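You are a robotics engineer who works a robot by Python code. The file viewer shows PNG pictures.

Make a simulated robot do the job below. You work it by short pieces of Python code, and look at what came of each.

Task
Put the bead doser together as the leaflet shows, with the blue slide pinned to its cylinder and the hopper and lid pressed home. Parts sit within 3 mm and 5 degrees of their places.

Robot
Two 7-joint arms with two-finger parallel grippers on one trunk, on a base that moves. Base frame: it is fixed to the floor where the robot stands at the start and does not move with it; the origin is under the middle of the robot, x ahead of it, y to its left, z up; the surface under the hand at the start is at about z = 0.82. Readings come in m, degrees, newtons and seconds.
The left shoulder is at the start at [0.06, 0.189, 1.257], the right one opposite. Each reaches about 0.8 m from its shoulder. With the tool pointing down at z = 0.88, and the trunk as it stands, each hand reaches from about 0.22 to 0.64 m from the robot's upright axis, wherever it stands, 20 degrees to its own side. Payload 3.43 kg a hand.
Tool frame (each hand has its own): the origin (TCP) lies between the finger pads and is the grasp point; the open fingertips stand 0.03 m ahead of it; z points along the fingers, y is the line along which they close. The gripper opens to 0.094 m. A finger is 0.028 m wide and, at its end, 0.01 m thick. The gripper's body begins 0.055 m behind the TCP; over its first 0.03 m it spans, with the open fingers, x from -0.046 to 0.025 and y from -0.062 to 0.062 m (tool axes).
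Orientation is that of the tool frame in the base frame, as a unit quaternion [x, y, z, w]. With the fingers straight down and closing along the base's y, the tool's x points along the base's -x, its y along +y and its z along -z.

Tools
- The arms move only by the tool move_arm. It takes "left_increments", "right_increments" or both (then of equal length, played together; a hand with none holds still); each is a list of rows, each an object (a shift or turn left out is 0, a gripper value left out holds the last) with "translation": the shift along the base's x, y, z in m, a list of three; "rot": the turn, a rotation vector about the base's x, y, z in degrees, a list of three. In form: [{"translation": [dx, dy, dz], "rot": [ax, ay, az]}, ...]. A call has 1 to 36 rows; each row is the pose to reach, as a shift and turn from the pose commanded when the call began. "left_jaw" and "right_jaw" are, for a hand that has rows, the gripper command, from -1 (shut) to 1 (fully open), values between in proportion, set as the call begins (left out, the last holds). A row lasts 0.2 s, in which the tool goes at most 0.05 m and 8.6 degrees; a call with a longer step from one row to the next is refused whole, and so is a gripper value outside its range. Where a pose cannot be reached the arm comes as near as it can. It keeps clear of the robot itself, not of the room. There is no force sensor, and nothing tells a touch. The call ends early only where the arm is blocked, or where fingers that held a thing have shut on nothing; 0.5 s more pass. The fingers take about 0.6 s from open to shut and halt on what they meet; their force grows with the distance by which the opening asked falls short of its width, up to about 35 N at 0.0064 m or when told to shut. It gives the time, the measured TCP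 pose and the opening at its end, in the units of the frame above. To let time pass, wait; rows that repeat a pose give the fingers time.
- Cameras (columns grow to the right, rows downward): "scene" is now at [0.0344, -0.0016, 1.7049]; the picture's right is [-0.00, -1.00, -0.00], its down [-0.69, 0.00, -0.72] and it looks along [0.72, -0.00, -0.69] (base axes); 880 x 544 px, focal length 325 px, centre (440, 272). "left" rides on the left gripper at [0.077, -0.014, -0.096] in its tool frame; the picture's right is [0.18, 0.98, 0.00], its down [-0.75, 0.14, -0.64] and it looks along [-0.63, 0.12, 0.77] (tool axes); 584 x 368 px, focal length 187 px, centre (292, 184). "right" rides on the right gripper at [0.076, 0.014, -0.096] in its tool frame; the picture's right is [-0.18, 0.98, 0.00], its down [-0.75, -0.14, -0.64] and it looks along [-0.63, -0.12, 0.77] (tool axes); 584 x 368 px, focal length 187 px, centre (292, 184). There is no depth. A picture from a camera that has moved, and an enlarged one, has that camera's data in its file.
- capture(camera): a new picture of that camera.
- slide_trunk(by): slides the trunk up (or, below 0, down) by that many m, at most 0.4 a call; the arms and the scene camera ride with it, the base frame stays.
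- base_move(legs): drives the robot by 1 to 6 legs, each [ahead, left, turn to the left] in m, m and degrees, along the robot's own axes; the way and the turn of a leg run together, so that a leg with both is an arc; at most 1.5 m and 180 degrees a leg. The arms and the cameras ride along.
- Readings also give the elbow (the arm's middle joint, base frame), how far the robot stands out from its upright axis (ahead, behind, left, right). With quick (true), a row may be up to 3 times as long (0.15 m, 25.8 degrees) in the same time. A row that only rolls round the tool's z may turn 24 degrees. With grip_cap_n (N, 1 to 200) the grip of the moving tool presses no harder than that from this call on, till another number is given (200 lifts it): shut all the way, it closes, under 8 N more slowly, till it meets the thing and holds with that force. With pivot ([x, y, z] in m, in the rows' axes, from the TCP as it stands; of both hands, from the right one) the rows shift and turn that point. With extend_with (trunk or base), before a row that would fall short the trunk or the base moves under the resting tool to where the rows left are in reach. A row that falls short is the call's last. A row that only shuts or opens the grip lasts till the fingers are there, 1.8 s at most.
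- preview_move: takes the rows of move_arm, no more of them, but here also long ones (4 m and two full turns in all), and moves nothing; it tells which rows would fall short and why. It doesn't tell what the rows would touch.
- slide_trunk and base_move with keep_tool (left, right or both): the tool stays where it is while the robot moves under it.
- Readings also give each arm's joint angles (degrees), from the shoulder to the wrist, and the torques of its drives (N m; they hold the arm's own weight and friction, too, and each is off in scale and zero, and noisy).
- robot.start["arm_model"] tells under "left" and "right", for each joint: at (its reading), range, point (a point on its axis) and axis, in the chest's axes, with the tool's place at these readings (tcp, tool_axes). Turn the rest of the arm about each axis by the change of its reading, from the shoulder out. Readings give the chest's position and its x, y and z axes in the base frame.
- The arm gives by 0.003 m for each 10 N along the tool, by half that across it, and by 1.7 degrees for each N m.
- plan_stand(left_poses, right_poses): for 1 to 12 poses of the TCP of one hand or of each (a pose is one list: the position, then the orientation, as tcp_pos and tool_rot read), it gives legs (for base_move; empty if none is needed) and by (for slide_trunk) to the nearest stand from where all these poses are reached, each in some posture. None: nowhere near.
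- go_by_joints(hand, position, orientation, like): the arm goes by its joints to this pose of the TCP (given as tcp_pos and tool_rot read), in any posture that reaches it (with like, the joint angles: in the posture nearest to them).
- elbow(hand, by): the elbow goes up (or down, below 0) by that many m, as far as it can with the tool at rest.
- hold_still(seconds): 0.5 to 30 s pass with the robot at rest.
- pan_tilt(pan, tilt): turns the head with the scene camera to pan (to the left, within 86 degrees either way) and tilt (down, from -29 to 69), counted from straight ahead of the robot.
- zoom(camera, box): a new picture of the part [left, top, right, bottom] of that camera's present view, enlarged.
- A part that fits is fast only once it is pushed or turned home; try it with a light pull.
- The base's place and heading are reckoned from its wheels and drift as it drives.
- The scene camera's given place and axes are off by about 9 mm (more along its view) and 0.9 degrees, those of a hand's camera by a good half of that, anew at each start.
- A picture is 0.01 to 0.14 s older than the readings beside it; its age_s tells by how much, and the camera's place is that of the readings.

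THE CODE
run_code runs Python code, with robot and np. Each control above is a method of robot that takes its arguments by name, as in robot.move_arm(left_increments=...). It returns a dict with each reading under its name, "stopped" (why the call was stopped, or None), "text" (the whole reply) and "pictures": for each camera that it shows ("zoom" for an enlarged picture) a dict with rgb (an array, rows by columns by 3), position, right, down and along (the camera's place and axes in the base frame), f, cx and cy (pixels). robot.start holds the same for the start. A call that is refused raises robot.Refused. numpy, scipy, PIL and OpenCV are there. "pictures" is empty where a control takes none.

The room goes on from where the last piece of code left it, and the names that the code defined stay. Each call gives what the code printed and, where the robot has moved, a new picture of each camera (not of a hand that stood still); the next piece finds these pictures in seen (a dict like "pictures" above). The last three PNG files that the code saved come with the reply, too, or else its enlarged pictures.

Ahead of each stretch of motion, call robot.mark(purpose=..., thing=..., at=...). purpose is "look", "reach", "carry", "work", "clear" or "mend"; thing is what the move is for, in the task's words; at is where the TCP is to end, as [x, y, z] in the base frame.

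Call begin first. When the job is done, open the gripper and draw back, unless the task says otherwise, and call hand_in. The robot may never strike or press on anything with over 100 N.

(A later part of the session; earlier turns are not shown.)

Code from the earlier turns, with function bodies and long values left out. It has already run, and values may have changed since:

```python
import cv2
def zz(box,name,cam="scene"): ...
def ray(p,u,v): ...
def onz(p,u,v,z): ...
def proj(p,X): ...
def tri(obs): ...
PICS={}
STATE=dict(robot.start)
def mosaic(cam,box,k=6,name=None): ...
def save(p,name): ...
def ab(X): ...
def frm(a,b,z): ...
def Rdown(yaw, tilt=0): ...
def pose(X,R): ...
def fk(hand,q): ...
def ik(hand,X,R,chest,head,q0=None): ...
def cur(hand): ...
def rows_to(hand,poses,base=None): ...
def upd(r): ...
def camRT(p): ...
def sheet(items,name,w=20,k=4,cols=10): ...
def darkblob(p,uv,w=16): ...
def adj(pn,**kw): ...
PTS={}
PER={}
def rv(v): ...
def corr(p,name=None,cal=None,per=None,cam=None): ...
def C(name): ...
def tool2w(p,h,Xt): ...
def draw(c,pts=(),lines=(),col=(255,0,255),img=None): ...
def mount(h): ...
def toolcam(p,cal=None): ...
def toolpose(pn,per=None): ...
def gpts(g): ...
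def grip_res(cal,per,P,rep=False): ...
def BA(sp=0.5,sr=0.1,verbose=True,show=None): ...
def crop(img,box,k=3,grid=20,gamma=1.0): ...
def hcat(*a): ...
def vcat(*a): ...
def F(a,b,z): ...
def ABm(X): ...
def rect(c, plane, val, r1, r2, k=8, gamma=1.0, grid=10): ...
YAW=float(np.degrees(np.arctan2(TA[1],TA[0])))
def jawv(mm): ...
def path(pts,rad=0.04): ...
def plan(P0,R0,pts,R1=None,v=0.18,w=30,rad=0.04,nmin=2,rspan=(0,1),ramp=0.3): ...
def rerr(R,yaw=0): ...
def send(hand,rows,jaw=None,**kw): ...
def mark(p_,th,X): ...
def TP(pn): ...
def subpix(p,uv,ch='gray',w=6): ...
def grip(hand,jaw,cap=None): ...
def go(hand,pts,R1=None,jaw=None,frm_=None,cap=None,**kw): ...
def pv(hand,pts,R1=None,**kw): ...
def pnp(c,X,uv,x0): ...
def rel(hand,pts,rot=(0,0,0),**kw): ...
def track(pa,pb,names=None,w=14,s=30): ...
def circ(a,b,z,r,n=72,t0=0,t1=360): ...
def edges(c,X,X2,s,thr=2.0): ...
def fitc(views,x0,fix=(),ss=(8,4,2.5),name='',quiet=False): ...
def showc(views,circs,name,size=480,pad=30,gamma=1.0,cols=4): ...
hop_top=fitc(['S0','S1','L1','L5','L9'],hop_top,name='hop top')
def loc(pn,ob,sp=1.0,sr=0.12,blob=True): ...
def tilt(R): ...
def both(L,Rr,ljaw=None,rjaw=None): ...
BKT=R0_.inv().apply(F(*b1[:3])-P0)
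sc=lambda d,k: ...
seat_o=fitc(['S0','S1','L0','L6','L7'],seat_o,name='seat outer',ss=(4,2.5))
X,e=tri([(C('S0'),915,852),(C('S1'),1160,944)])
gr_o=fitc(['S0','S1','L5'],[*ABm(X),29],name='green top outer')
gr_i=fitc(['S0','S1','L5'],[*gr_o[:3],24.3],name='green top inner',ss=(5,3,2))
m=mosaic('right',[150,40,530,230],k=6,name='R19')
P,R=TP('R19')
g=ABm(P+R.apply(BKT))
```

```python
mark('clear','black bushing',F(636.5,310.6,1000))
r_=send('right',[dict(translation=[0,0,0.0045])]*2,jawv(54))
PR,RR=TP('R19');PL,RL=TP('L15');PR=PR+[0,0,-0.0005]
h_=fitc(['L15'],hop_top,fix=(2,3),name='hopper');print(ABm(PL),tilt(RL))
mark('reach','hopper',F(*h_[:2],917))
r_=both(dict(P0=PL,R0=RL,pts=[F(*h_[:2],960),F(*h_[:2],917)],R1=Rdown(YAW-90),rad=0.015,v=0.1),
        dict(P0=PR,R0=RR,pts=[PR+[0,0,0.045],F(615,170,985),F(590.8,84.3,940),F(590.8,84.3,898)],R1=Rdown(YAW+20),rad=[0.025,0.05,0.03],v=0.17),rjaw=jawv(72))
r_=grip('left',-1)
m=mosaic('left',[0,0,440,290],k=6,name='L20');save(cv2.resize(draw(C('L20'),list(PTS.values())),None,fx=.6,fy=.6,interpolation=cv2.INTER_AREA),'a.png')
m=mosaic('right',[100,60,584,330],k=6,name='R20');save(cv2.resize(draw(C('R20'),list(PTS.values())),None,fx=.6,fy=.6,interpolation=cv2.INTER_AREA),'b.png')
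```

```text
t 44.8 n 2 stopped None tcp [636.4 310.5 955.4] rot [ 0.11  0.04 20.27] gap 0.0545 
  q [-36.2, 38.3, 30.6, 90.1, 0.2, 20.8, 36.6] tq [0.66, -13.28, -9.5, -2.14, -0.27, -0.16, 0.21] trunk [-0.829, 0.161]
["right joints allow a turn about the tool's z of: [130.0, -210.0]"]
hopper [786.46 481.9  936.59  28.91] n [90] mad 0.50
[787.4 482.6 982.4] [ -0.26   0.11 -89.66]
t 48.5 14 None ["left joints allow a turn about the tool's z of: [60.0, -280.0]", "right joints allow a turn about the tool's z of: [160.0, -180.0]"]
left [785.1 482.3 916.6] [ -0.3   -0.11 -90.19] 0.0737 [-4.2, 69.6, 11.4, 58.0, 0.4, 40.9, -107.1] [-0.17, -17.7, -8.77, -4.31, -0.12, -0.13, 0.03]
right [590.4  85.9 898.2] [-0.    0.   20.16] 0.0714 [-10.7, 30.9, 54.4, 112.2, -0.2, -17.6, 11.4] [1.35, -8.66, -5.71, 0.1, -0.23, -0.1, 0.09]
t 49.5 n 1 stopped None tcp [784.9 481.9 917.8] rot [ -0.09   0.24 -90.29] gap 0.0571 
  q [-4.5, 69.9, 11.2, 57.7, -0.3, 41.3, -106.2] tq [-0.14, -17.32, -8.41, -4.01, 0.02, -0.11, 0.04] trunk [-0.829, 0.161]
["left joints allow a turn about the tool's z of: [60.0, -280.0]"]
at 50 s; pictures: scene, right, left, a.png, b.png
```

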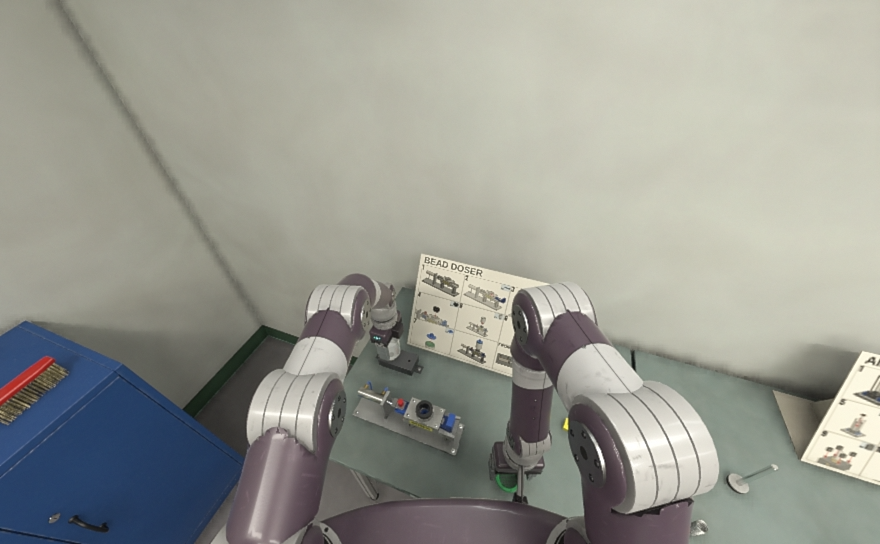

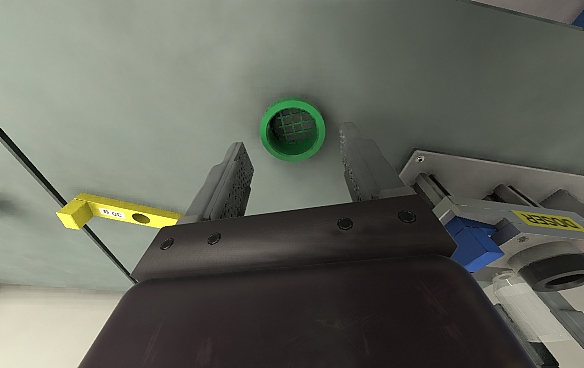

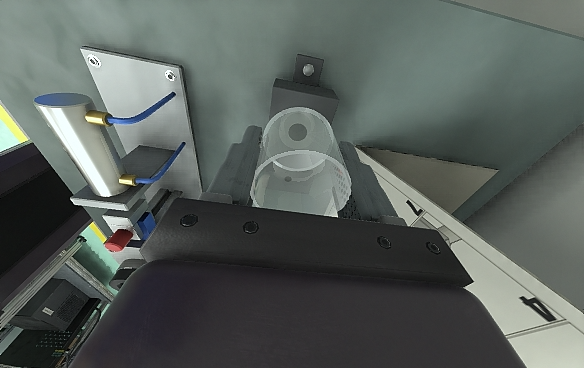

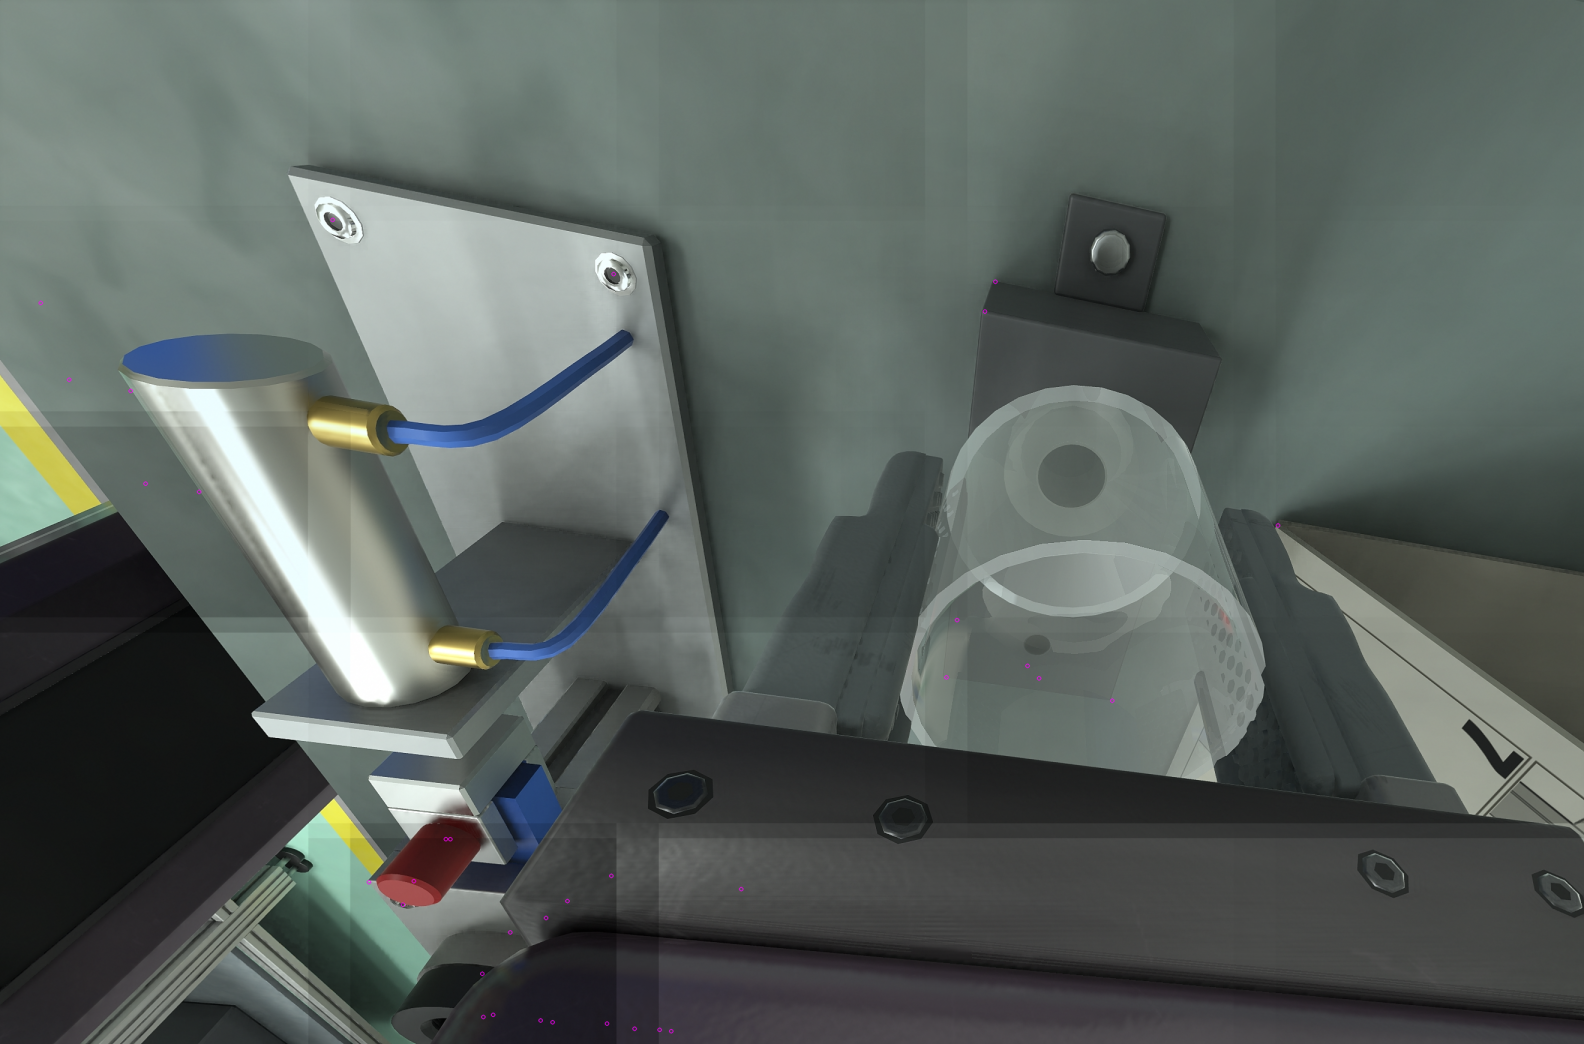

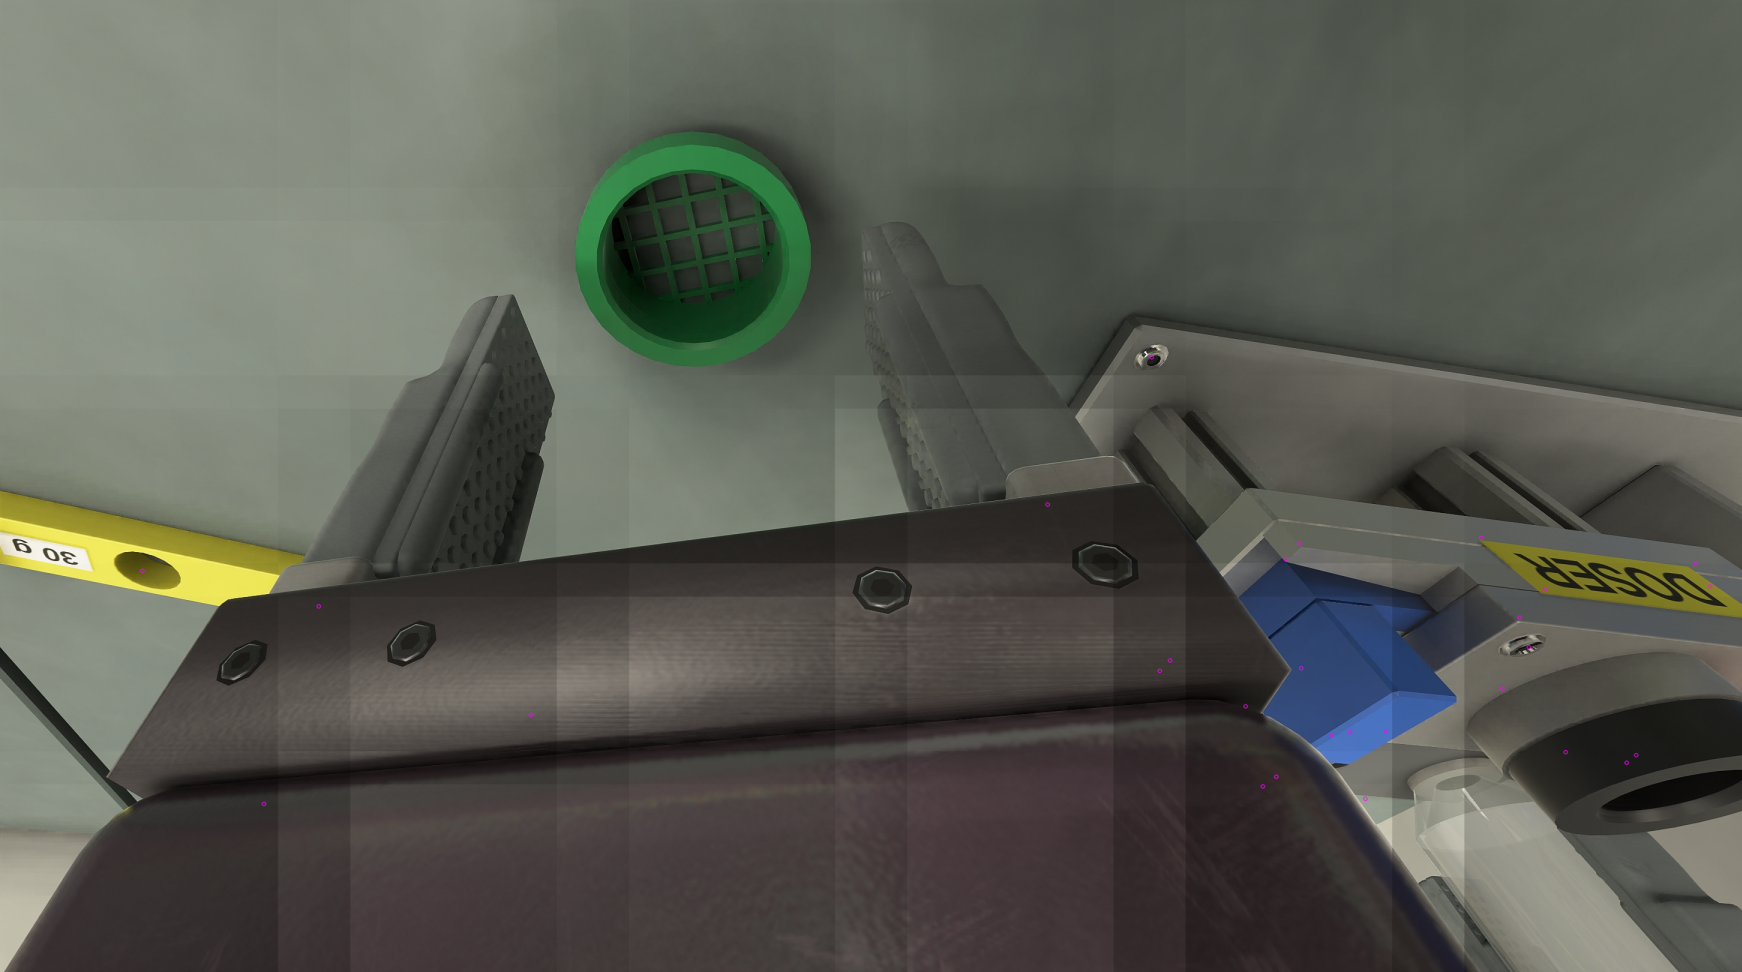

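```python
loc('L20',sc(dict(pFL=(333,220),pBL=(613,275),hFLb=(994,282),hFLt=(983,313),lBL=(1277,526)),.6))
loc('R20',{**sc(dict(fFo=(1299,546),dBR=(1481,540),dTR=(1546,592),cFR=(1518,621),tFR=(1526,650),yb=(148,570.5)),.6),'pFR':darkblob(PICS['R20'],(1152/.6,358/.6))},blob=False)
m=mosaic('scene',[315,320,640,500],name='S20');loc('S20',track('S1','S20',['pFL','pFR','pBR','tBL','tFR','tBR','cBL','cBR','hFRb']))
bk2=fitc(['S20',('R20',170,370)],[636.1,310.7,934.5,20.94],fix=(3,),name='bushing in place')
ht=fitc([('L20',-20,200)],hop_top,fix=(2,3),name='top');hs=fitc(['L20'],[*hop_top[:2],874.6,28.91],fix=(3,),name='shoulder');hs=fitc(['L20'],[*hop_top[:2],874.6,28.91],fix=(2,3),name='shoulder')
hn=fitc(['L20'],[*hs[:2],851.5,8],fix=(2,),name='throat')
P0,R0_=TP('L20');HT={k:R0_.inv().apply(F(*x[:3])-P0) for k,x in dict(top=ht,sh=hs,th=hn).items()};print({k:v*1e3 for k,v in HT.items()})
off=-Rdown(YAW-90).apply(HT['th']);off[2]=0
mark('carry','hopper',F(*bk2[:2],1000)+off)
r_=go('left',[P0+[0,0,0.075],F(690,372,1052),F(*bk2[:2],1052)+off,F(*bk2[:2],1031)+off],Rdown(YAW-90),frm_=(P0,R0_),v=0.13,rad=[0.045,0.04,0.02])
m=mosaic('left',[150,0,540,230],k=6,name='L21');save(cv2.resize(draw(C('L21'),list(PTS.values())),None,fx=.75,fy=.75,interpolation=cv2.INTER_AREA),'a.png')
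m=mosaic('right',[390,130,584,368],k=6,name='R21');save(m['rgb'][400:,300:],'b.png')
m=mosaic('scene',[315,320,640,500],name='S21');save(crop(m['rgb'],(480,380,840,680),3),'c.png')
```

```text
L20 [ 0.7  -0.12  0.05  0.02  0.06 -0.07] {'pFL': [-0.7, 0.4], 'pBL': [1.0, -0.7], 'hFLb': [-0.1, 1.3], 'hFLt': [0.1, -0.6], 'lBL': [-0.2, -0.1]}
tool [785.  481.4 916.6] [ -0.01   0.16 -90.24]
R20 [-1.28  0.33  0.4  -0.16  0.03 -0.02] {'fFo': [1.1, 0.0], 'dBR': [-0.6, 1.1], 'dTR': [-3.7, 1.3], 'cFR': [0.6, -0.9], 'tFR': [2.4, -0.5], 'yb': [0.1, 0.0], 'pFR': [-1.7, -1.2]}
tool [591.   85.5 899.5] [-0.05 -0.11 20.04]
S20 [ 0.12 -0.03  0.07 -0.01  0.    0.02] {'pFL': [-0.4, 0.1], 'pFR': [0.2, -0.2], 'pBR': [-0.1, -0.2], 'tBL': [-0.4, -0.1], 'tFR': [-0.1, -0.2], 'tBR': [-0.2, -0.2], 'hFRb': [0.3, 0.4], 'cBL': [0.3, -0.2], 'cBR': [0.4, 0.5]}
bushing in place [636.23 310.82 934.43  20.94] n [86, 70] mad 0.04
top [786.33 481.74 936.59  28.91] n [33] mad 1.15
shoulder [784.91 481.59 874.84  28.91] n [90] mad 0.30
shoulder [784.94 481.49 874.6   28.91] n [90] mad 0.31
throat [785.19 480.2  851.5    8.61] n [90] mad 0.02
{'top': array([  0.3881,   1.2363, -19.977 ]), 'sh': array([ 0.1428,  0.0306, 42.0157]), 'th': array([-1.1505,  0.351 , 65.115 ])}
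t 53.6 n 18 stopped None tcp [ 637.2  312.2 1031.8] rot [  0.09  -0.24 -90.19] gap 0.0571 
  q [-24.7, 23.7, 28.6, 105.3, 0.2, 22.2, -86.4] tq [-0.03, -11.28, -7.07, -2.66, -0.1, -0.04, 0.02] trunk [-0.829, 0.161]
["left joints allow a turn about the tool's z of: [80.0, -250.0]"]
at 54 s; pictures: scene, left, a.png, b.png, c.png
```

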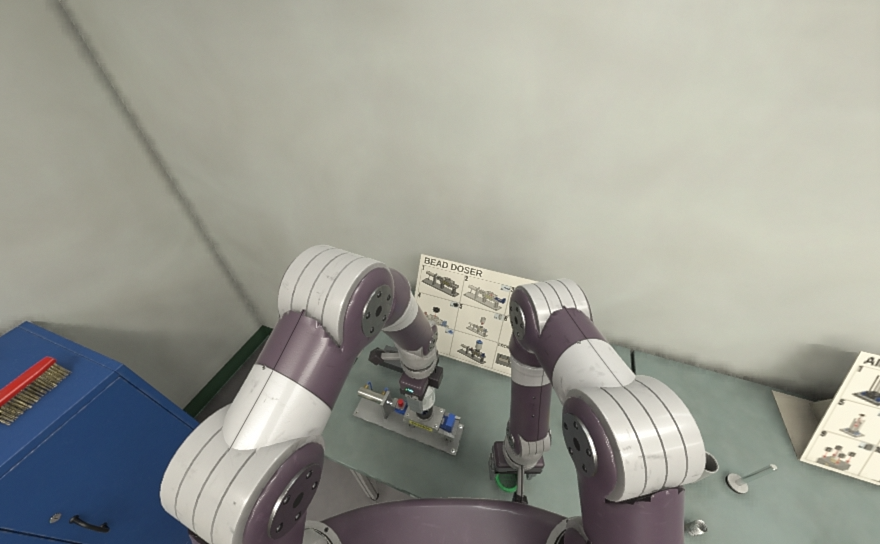

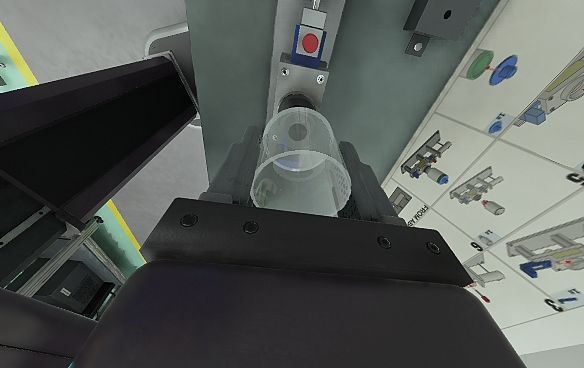

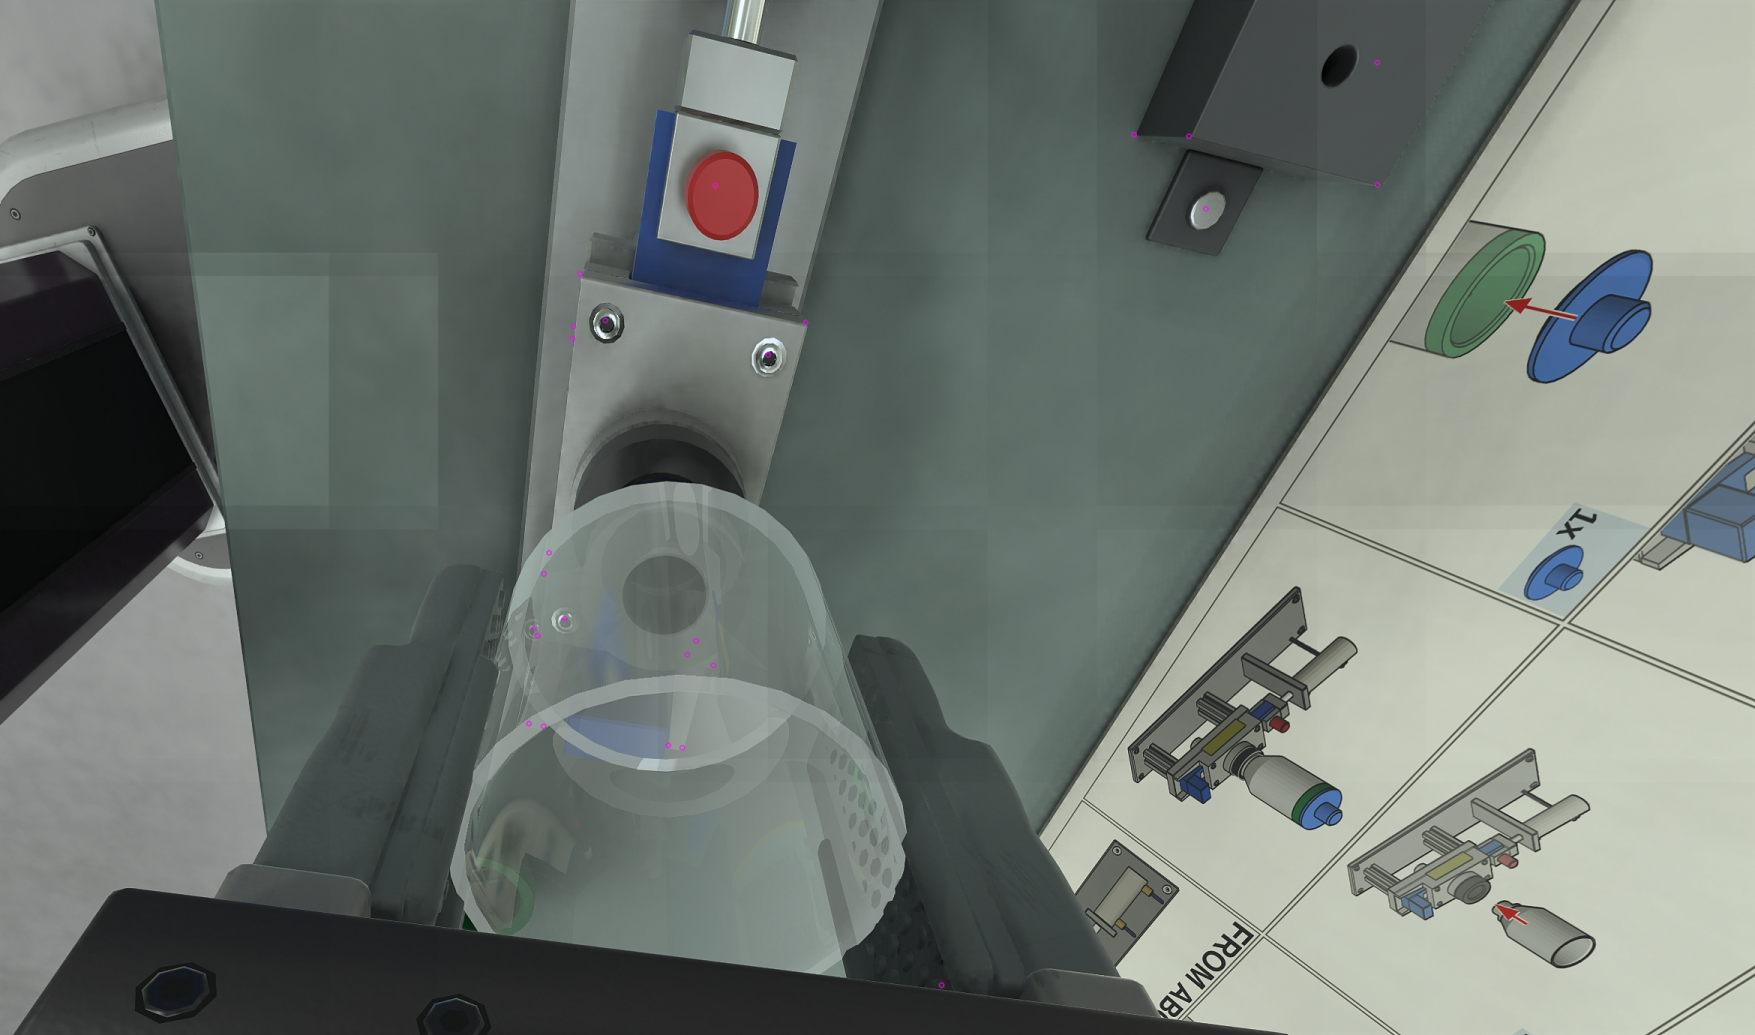

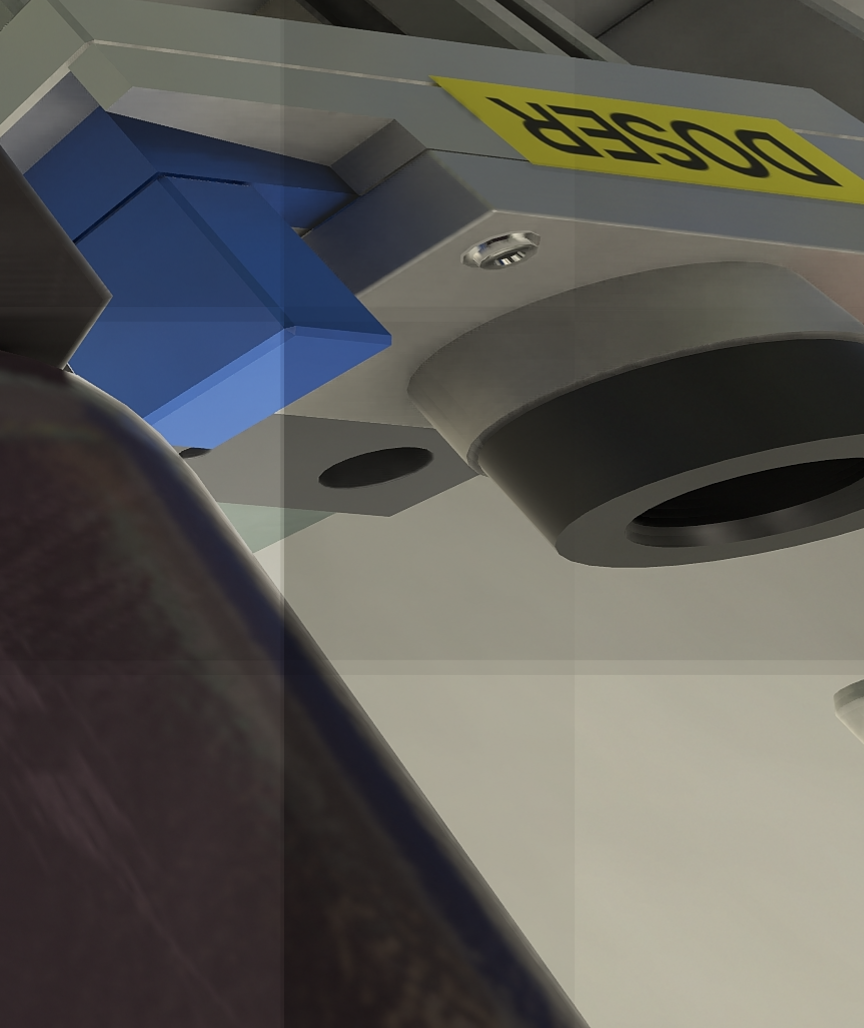

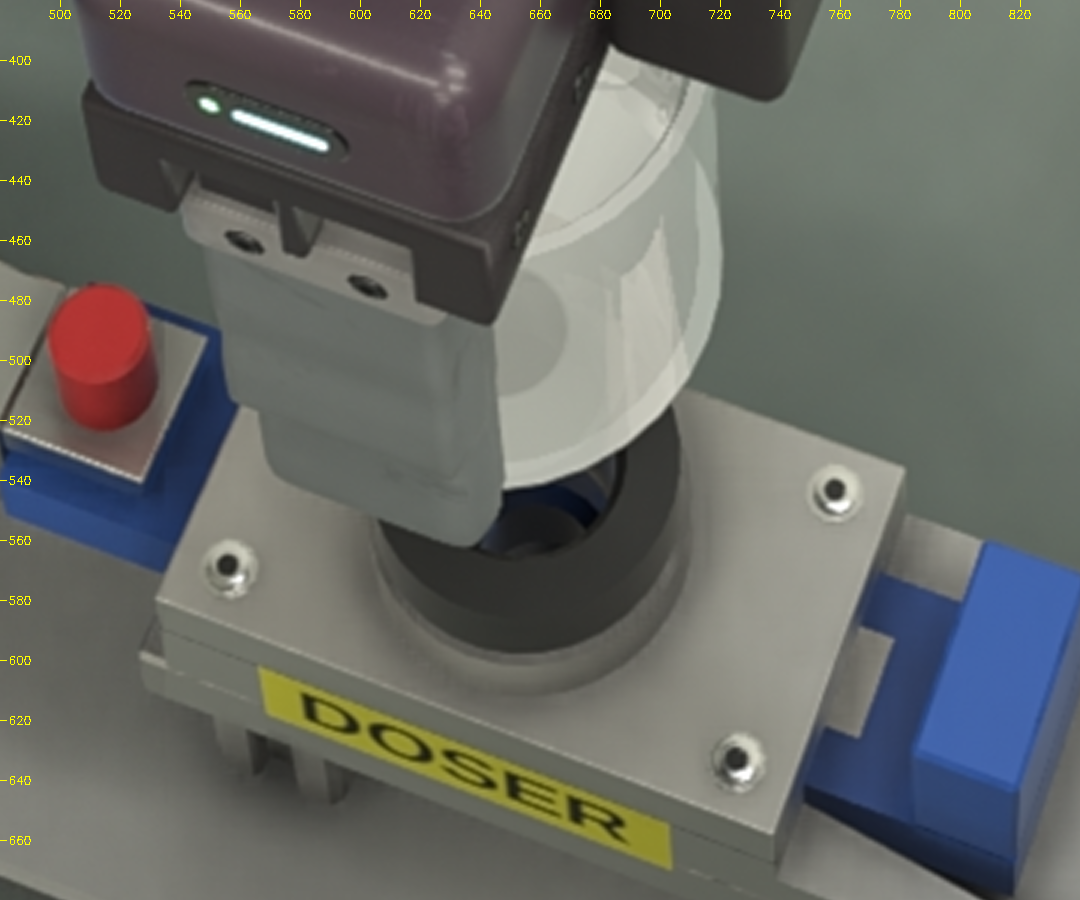

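```python
loc('L21',sc(dict(tFL=(607,324),tBL=(769,358),cFL=(581,277),cBL=(807,324),hFRb=(1135,135),hFRt=(1190,138),hBRt=(1379,186)),.75))
loc('S21',track('S20','S21'));PER['R21']=PER['R20'];print(PICS['R21']['position']-PICS['R20']['position'])
loc('R21',track('R20','R21'),blob=False)
P,R=TP('L21');g=ABm(P+R.apply(HT['sh']));print('pred',g)
hs=fitc(['L21',('S21',180,280)],[*g,28.91],fix=(3,),name='shoulder')
ht=fitc([('L21',-20,200),('S21',225,265)],[g[0],g[1],hs[2]+62,28.91],fix=(2,3),name='top',ss=(14,8,4,2))
hn=fitc(['L21',('S21',210,350)],[g[0],g[1],hs[2]-20,8.5],name='throat',ss=(5,3,2))
bb_=fitc([('L21',40,140),('S21',130,280),('R21',170,370)],bk2,fix=(3,),name='bushing',ss=(4,2))
o_,d_=ray(C('R21'),300+835,400+697)
for z in(945,947,949,951,953): X=ABm(o_+d_*(z*1e-3-o_[2])/d_[2]);print(z,X,np.hypot(*(X[:2]-hs[:2])))
bore=fitc([('R15',-60,100),('S1',-60,60),('L2',-100,0)],[796.7,32.9,840,12],fix=(),name='bore',ss=(4,2))
showc(['L21','S21','R21'],[hs,hn,bb_,[*hs[:2],950,11]],'a.png',size=600)
```

```text
L21 [ 0.32  0.75 -0.38 -0.04  0.04 -0.11] {'tFL': [-1.5, -2.5], 'tBL': [3.4, -1.6], 'cFL': [0.1, 0.9], 'cBL': [-0.6, 2.2], 'hFRb': [0.1, 1.1], 'hFRt': [-0.1, -0.4], 'hBRt': [-0.1, -0.2]}
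tool [ 636.   312.4 1034.6] [ -0.23  -0.18 -90.18]
S21 [ 0.06 -0.06 -0.19 -0.02 -0.    0.06] {'pFL': [0.3, -0.6], 'pFR': [0.1, -0.2], 'pBR': [-0.2, -0.1], 'tFR': [1.4, -1.9], 'tBR': [0.0, -0.1], 'cBL': [-5.1, 10.8], 'cBR': [0.4, 0.4]}
[-0.0002 -0.0016 -0.0002]
R21 [-0.72  0.89  1.06 -0.14  0.   -0.08] {'fFo': [1.3, -0.1], 'dBR': [-0.7, 1.5], 'dTR': [-4.2, 1.3], 'cFR': [0.7, -0.8], 'tFR': [2.0, -0.7], 'pFR': [-1.2, -1.1]}
tool [591.8  85.1 899.9] [-0.04 -0.06 20.13]
pred [636.2 312.3 992.6]
shoulder [636.04 312.18 992.34  28.91] n [89, 77] mad 0.52
top [ 635.97  312.45 1054.34   28.91] n [69, 54] mad 1.17
throat [636.19 312.25 972.33   8.47] n [90, 90] mad 0.23
bushing [636.26 310.85 934.46  20.94] n [85, 67, 71] mad 0.23
945 [669.  351.2 945. ] 51.07660154533528
947 [663.5 341.1 947. ] 39.878891109034726
949 [657.9 330.9 949. ] 28.778760075517187
951 [652.4 320.8 951. ] 18.490099030277907
953 [646.9 310.6 953. ] 10.971614006598669
bore [796.74  32.88 839.73  12.01] n [82, 90, 90] mad 0.21
at 54 s; pictures: a.png
```

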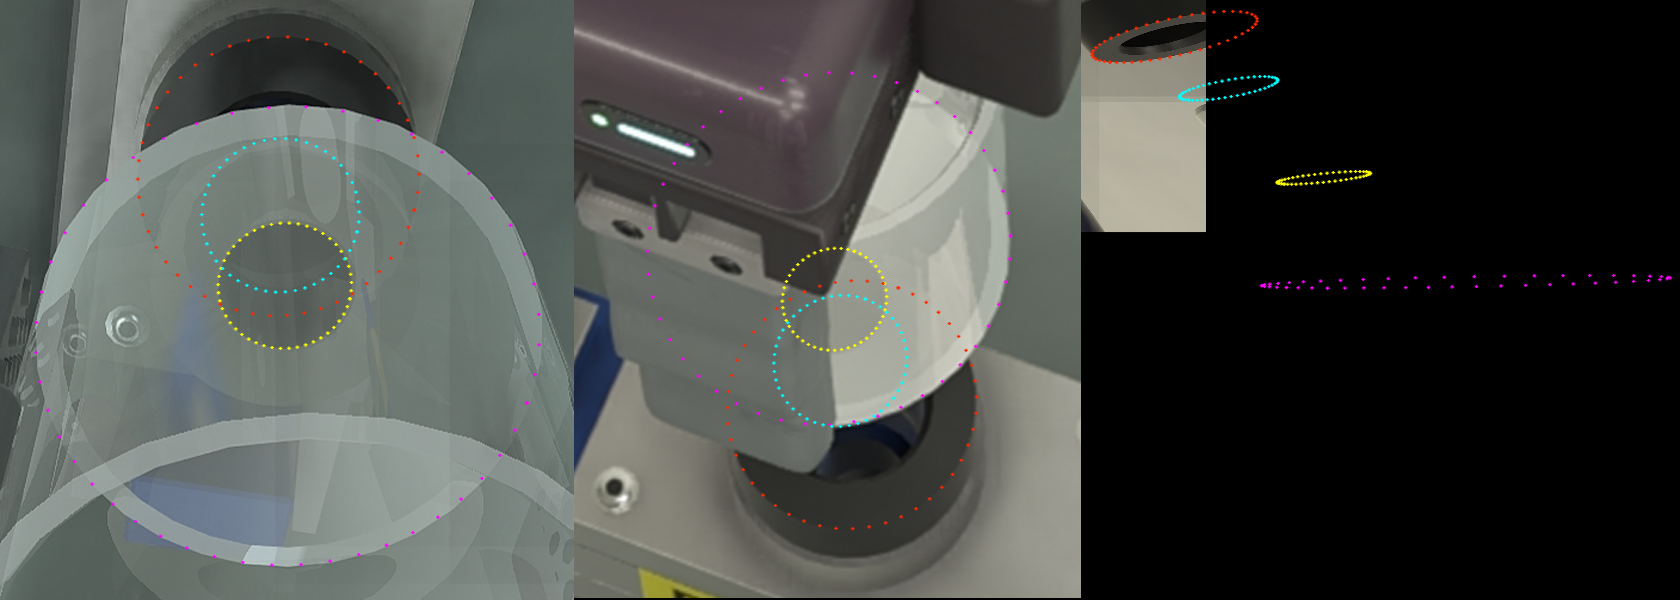

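```python
loc('L21',sc(dict(tFL=(607,324.3),tBL=(769,358.5),cFL=(581,277),cBL=(807,324),hFRb=(1135,135),hFRt=(1190,138),hBRt=(1379,186)),.75),blob=False)
r_=rel('left',[(0.1,-1.2,-7),(0.1,-1.2,-15)],rot=(0.1,0.15,0),v=0.03,rad=0.004)
def hopcheck(n,prevL,prevR,z,show=True):
    L,Rn='L%d'%n,'R%d'%n
    mosaic('left',[150,0,540,230],k=6,name=L);loc(L,track(prevL,L),blob=False)
    m=mosaic('right',[390,130,584,368],k=6,name=Rn);loc(Rn,track(prevR,Rn),blob=False)
    P,R=TP(L);g=ABm(P+R.apply(HT['sh']));print('pred',g)
    hs=fitc([L],[*g,28.91],fix=(3,),name='shoulder');hs=fitc([L],[*g,28.91],fix=(2,3),name='shoulder')
    hn=fitc([L],[g[0],g[1],hs[2]-20,8.47],fix=(2,3),name='throat',ss=(5,3,2))
    print('stop face z',hs[2]-23.4)
    if show:
        save(m['rgb'][700:,600:],'b.png');showc([L,Rn],[hs,hn,bk2,[*hs[:2],hs[2]-23.4,17],[*hs[:2],hs[2]-39.4,11]],'a.png',size=800)
    return hs,hn
hopcheck(22,'L21','R21',0)
```

```text
L21 [ 0.11  0.67 -0.43 -0.03  0.   -0.09] {'tFL': [-0.5, -1.0], 'tBL': [0.3, -1.1], 'cFL': [0.3, 0.3], 'cBL': [-0.3, 1.7], 'hFRb': [0.2, 1.1], 'hFRt': [0.1, -0.5], 'hBRt': [-0.1, -0.2]}
tool [ 636.   312.2 1034.5] [ -0.21  -0.2  -90.16]
t 54.6 n 4 stopped None tcp [ 634.6  310.5 1014.7] rot [  0.09  -0.24 -90.19] gap 0.0571 
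  q [-25.0, 25.8, 29.8, 104.5, 0.2, 19.6, -86.1] tq [-0.03, -11.99, -7.04, -2.4, -0.01, -0.18, -0.02] trunk [-0.829, 0.161]
["left joints allow a turn about the tool's z of: [80.0, -250.0]"]
L22 [ 1.33 -0.07  0.41 -0.02 -0.02  0.02] {'tBL': [0.7, -0.8], 'cFL': [-0.4, -0.3], 'cBL': [0.0, 1.6], 'hFRb': [-0.2, 0.8], 'hFRt': [0.1, -1.0]}
tool [ 635.6  310.4 1017.2] [ -0.16  -0.33 -90.14]
R22 [-0.69  0.8   1.   -0.15  0.   -0.09] {'fFo': [1.4, -0.2], 'dBR': [-0.7, 1.4], 'dTR': [-4.0, 1.2], 'cFR': [0.6, -0.7], 'tFR': [2.0, -0.6], 'pFR': [-1.2, -1.0]}
tool [592.   85.1 899.9] [-0.03 -0.07 20.12]
pred [635.9 310.4 975.2]
shoulder [635.86 310.65 975.65  28.91] n [90] mad 0.24
shoulder [635.86 310.47 975.2   28.91] n [90] mad 0.50
throat [635.96 310.48 955.2    8.47] n [90] mad 0.02
stop face z 951.8000000000001
at 55 s; pictures: scene, left, b.png, a.png
```

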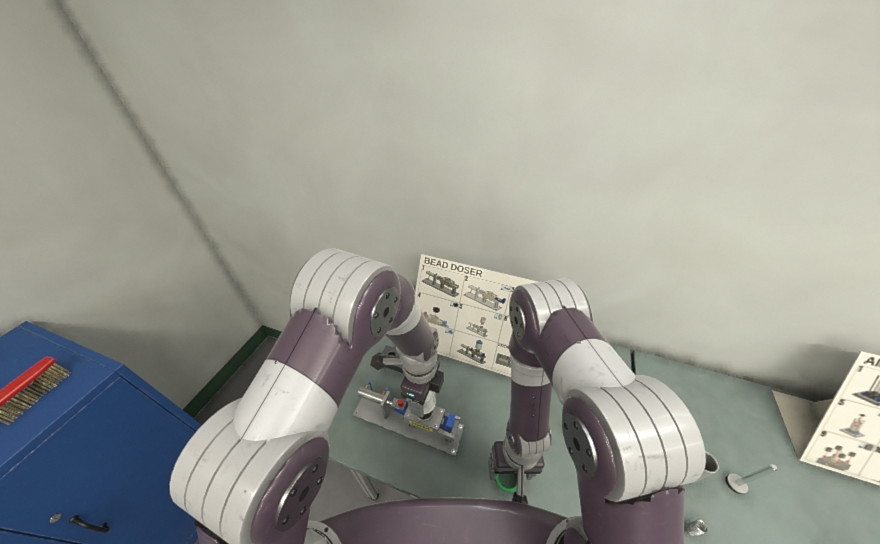

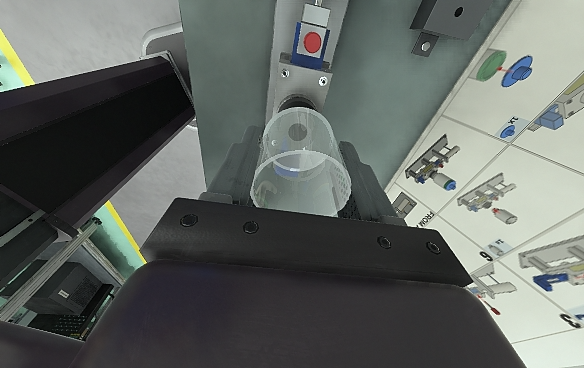

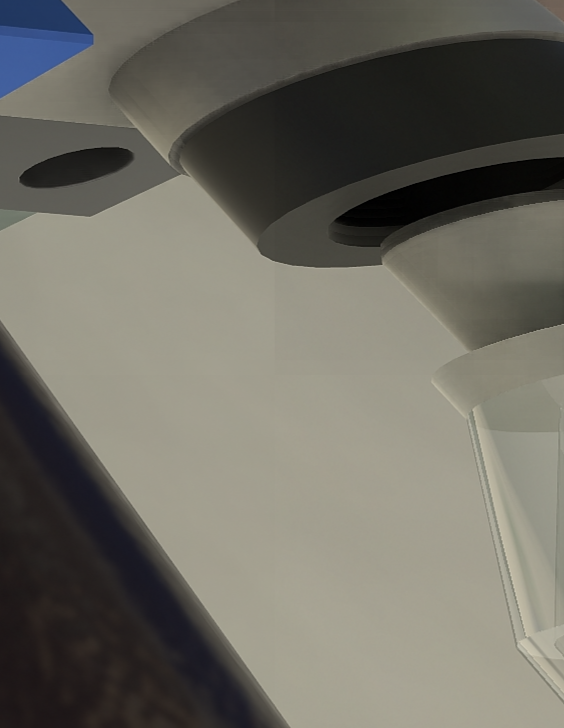

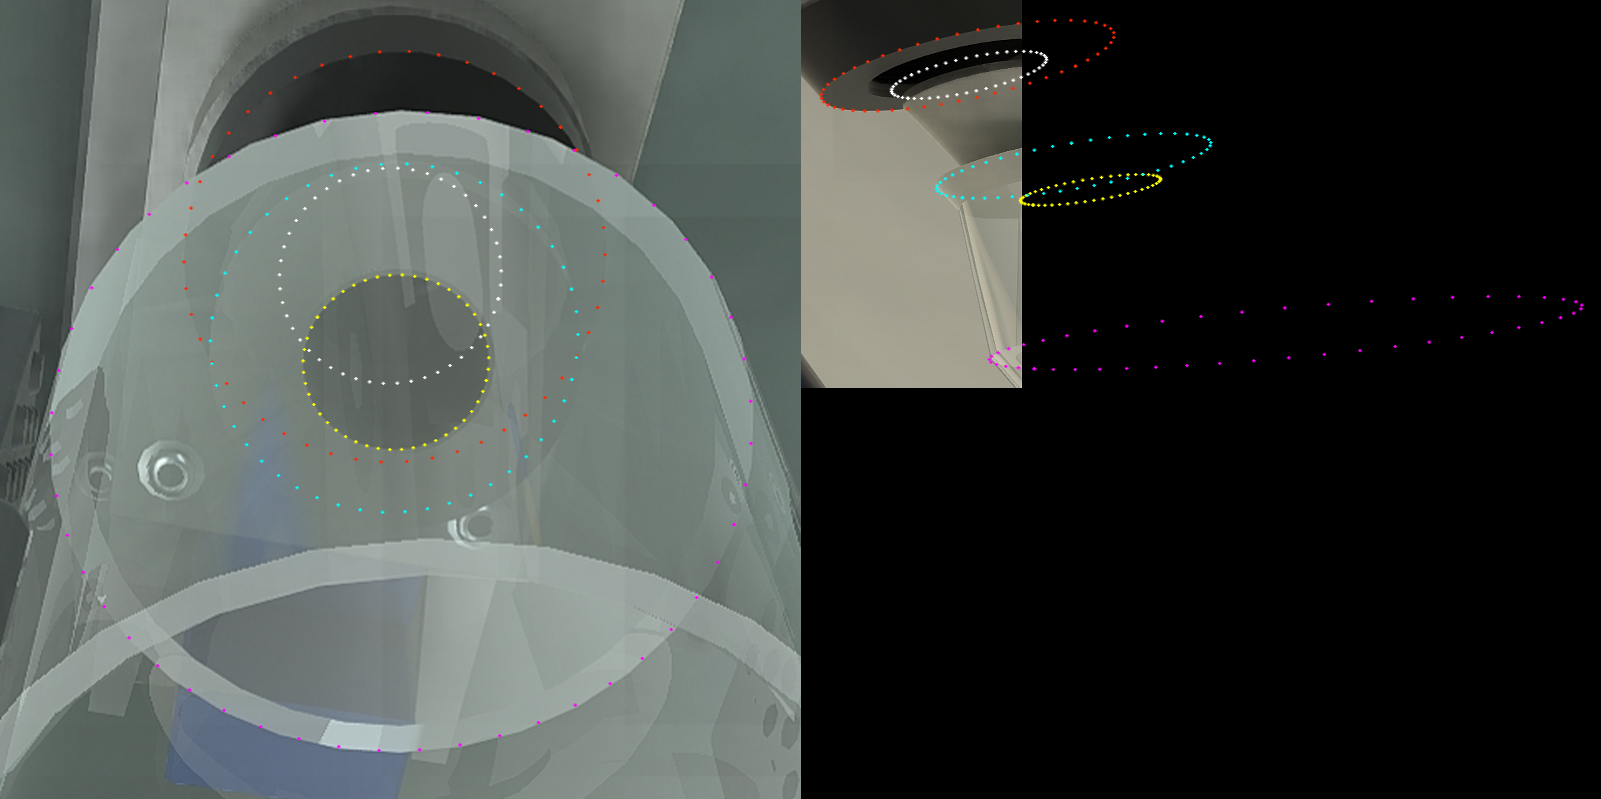

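```python
r_=rel('left',[(0.3,0.3,-3),(0.3,0.3,-17.5)],rot=(0.1,0.2,0),v=0.025,rad=0.002)
hopcheck(23,'L22','R22',0)
```

```text
t 56.2 n 6 stopped None tcp [636.4 309.7 999. ] rot [  0.03   0.28 -90.19] gap 0.0571 
  q [-25.1, 28.5, 30.5, 102.7, -0.5, 18.3, -85.2] tq [-0.05, -11.44, -6.78, -2.93, 0.02, -0.14, 0.0] trunk [-0.829, 0.161]
["left joints allow a turn about the tool's z of: [80.0, -250.0]"]
L23 [ 0.5  -0.59  0.36 -0.05  0.03 -0.05] {'cFL': [0.0, -0.9], 'cBL': [0.3, 1.3], 'hFRb': [-0.3, 1.0], 'hFRt': [0.0, -1.2]}
tool [ 636.4  310.3 1000.9] [  0.07   0.08 -90.09]
R23 [-0.66  0.81  1.07 -0.13  0.   -0.07] {'fFo': [1.1, 0.1], 'dBR': [-0.7, 1.4], 'dTR': [-4.4, 1.1], 'cFR': [0.7, -0.7], 'tFR': [2.3, -0.7], 'pFR': [-1.0, -1.1]}
tool [591.8  85.1 899.9] [-0.02 -0.06 20.14]
pred [636.4 310.5 958.8]
shoulder [636.35 310.61 959.09  28.91] n [90] mad 0.25
shoulder [636.38 310.48 958.8   28.91] n [90] mad 0.49
throat [636.31 310.59 938.8    8.47] n [90] mad 0.13
stop face z 935.4
at 56 s; pictures: scene, left, b.png, a.png
```

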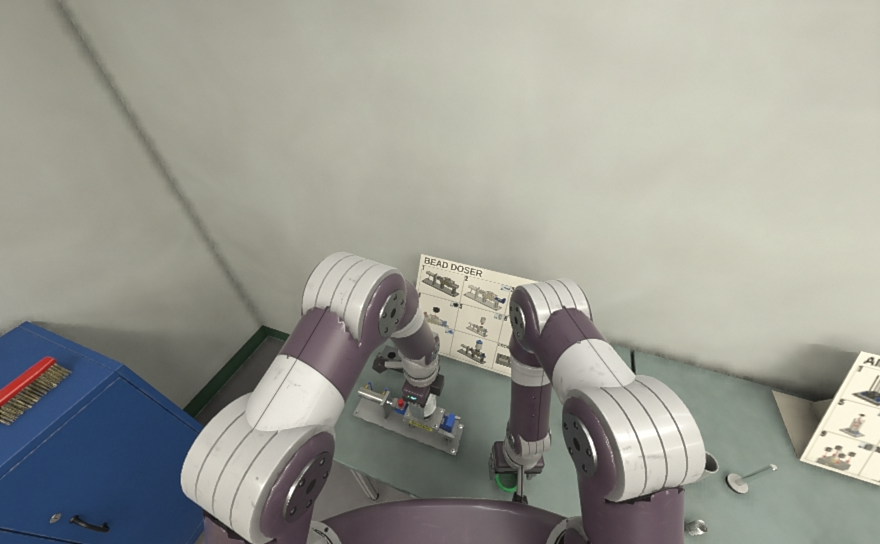

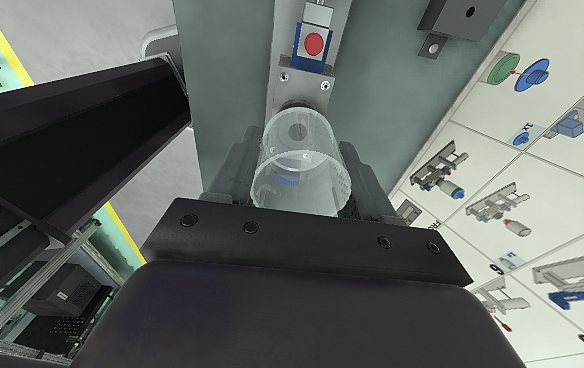

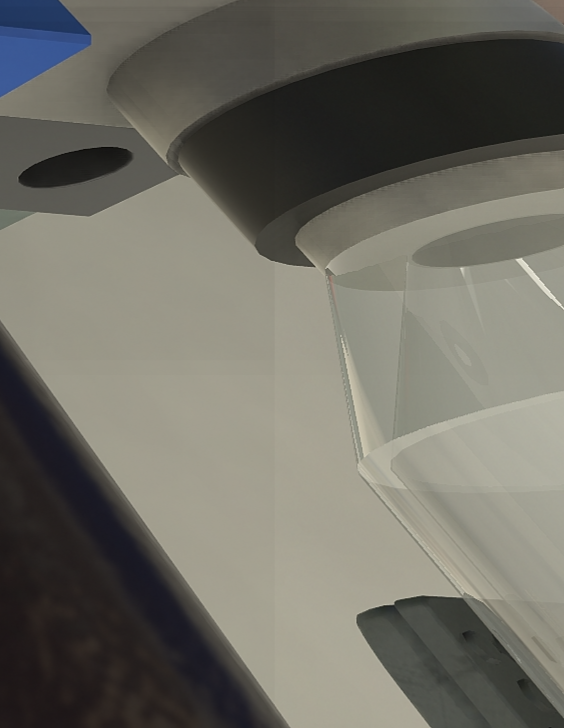

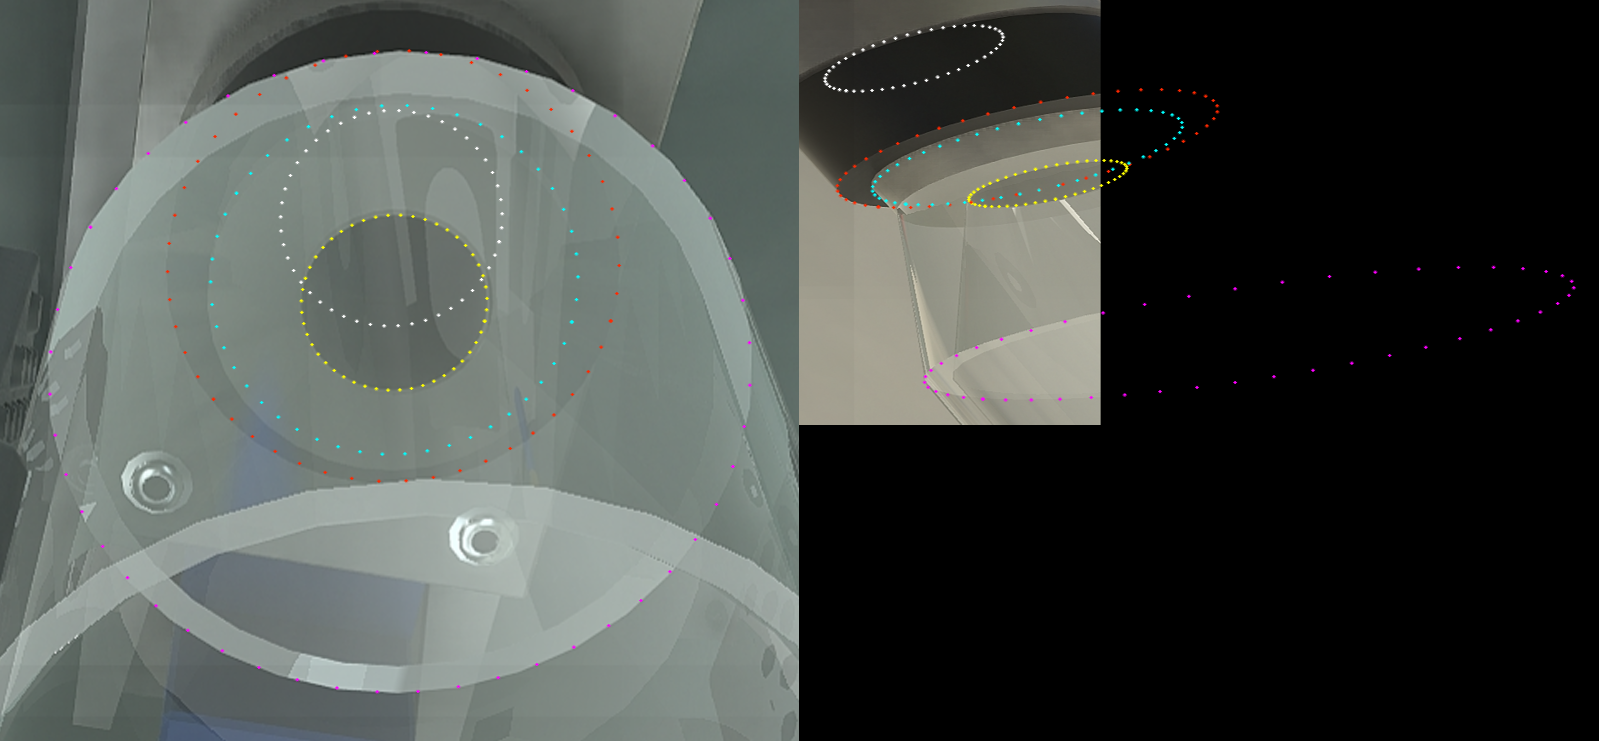

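```python
def force(hand,tq0,tq1,q):
    J=np.array([(fk(hand,np.array(q)+np.eye(7)[i]*0.01)[0]-fk(hand,q)[0])/np.radians(0.01) for i in range(7)])
    d=np.array(tq1)-tq0;return np.round(-np.linalg.lstsq(J,d,rcond=None)[0],1),round(float(-(J[:,2]@d)/(J[:,2]@J[:,2])),1)
TQ0=[-0.03,-11.8,-7.05,-2.55,-0.05,-0.1,0]
mark('work','hopper',F(636.4,310.3,999.8))
r_=send('left',[dict(translation=[0,0,-z*1e-3]) for z in(3,6,9,11,11)])
print('force on tool',force('left',TQ0,STATE['left_joint torques'],STATE['left_joint angles']))
hopcheck(24,'L23','R23',0)
```

```text
t 57.2 n 5 stopped None tcp [636.3 310.1 998.8] rot [ -0.07  -0.16 -90.19] gap 0.0571 
  q [-24.7, 29.0, 30.4, 102.2, 0.6, 18.4, -86.7] tq [-0.58, -3.68, -0.38, -0.45, -0.14, -1.0, -0.01] trunk [-0.829, 0.161]
["left joints allow a turn about the tool's z of: [80.0, -250.0]"]
force on tool (array([-1.4,  2.3, 25.9]), 23.3)
L24 [ 0.83 -0.37 -0.45 -0.02 -0.   -0.04] {'cFL': [0.5, -1.0], 'cBL': [-0.2, 1.4], 'hFRb': [-0.2, 0.8], 'hFRt': [-0.0, -1.1]}
tool [ 636.4  310.8 1001. ] [ -0.31   0.04 -90.15]
R24 [-0.29  0.83  0.18 -0.2   0.03 -0.1 ] {'fFo': [1.7, -0.2], 'dBR': [-1.0, 1.5], 'dTR': [-5.2, 1.0], 'cFR': [0.7, -0.7], 'tFR': [2.0, -0.6], 'pFR': [-1.1, -0.8]}
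tool [590.2  84.8 900. ] [ 0.02 -0.19 20.13]
pred [636.4 310.7 958.9]
shoulder [636.27 310.96 959.44  28.91] n [90] mad 0.25
shoulder [636.36 310.76 958.9   28.91] n [90] mad 0.68
throat [636.28 310.7  938.9    8.47] n [90] mad 0.01
stop face z 935.5
at 57 s; pictures: scene, b.png, a.png
```

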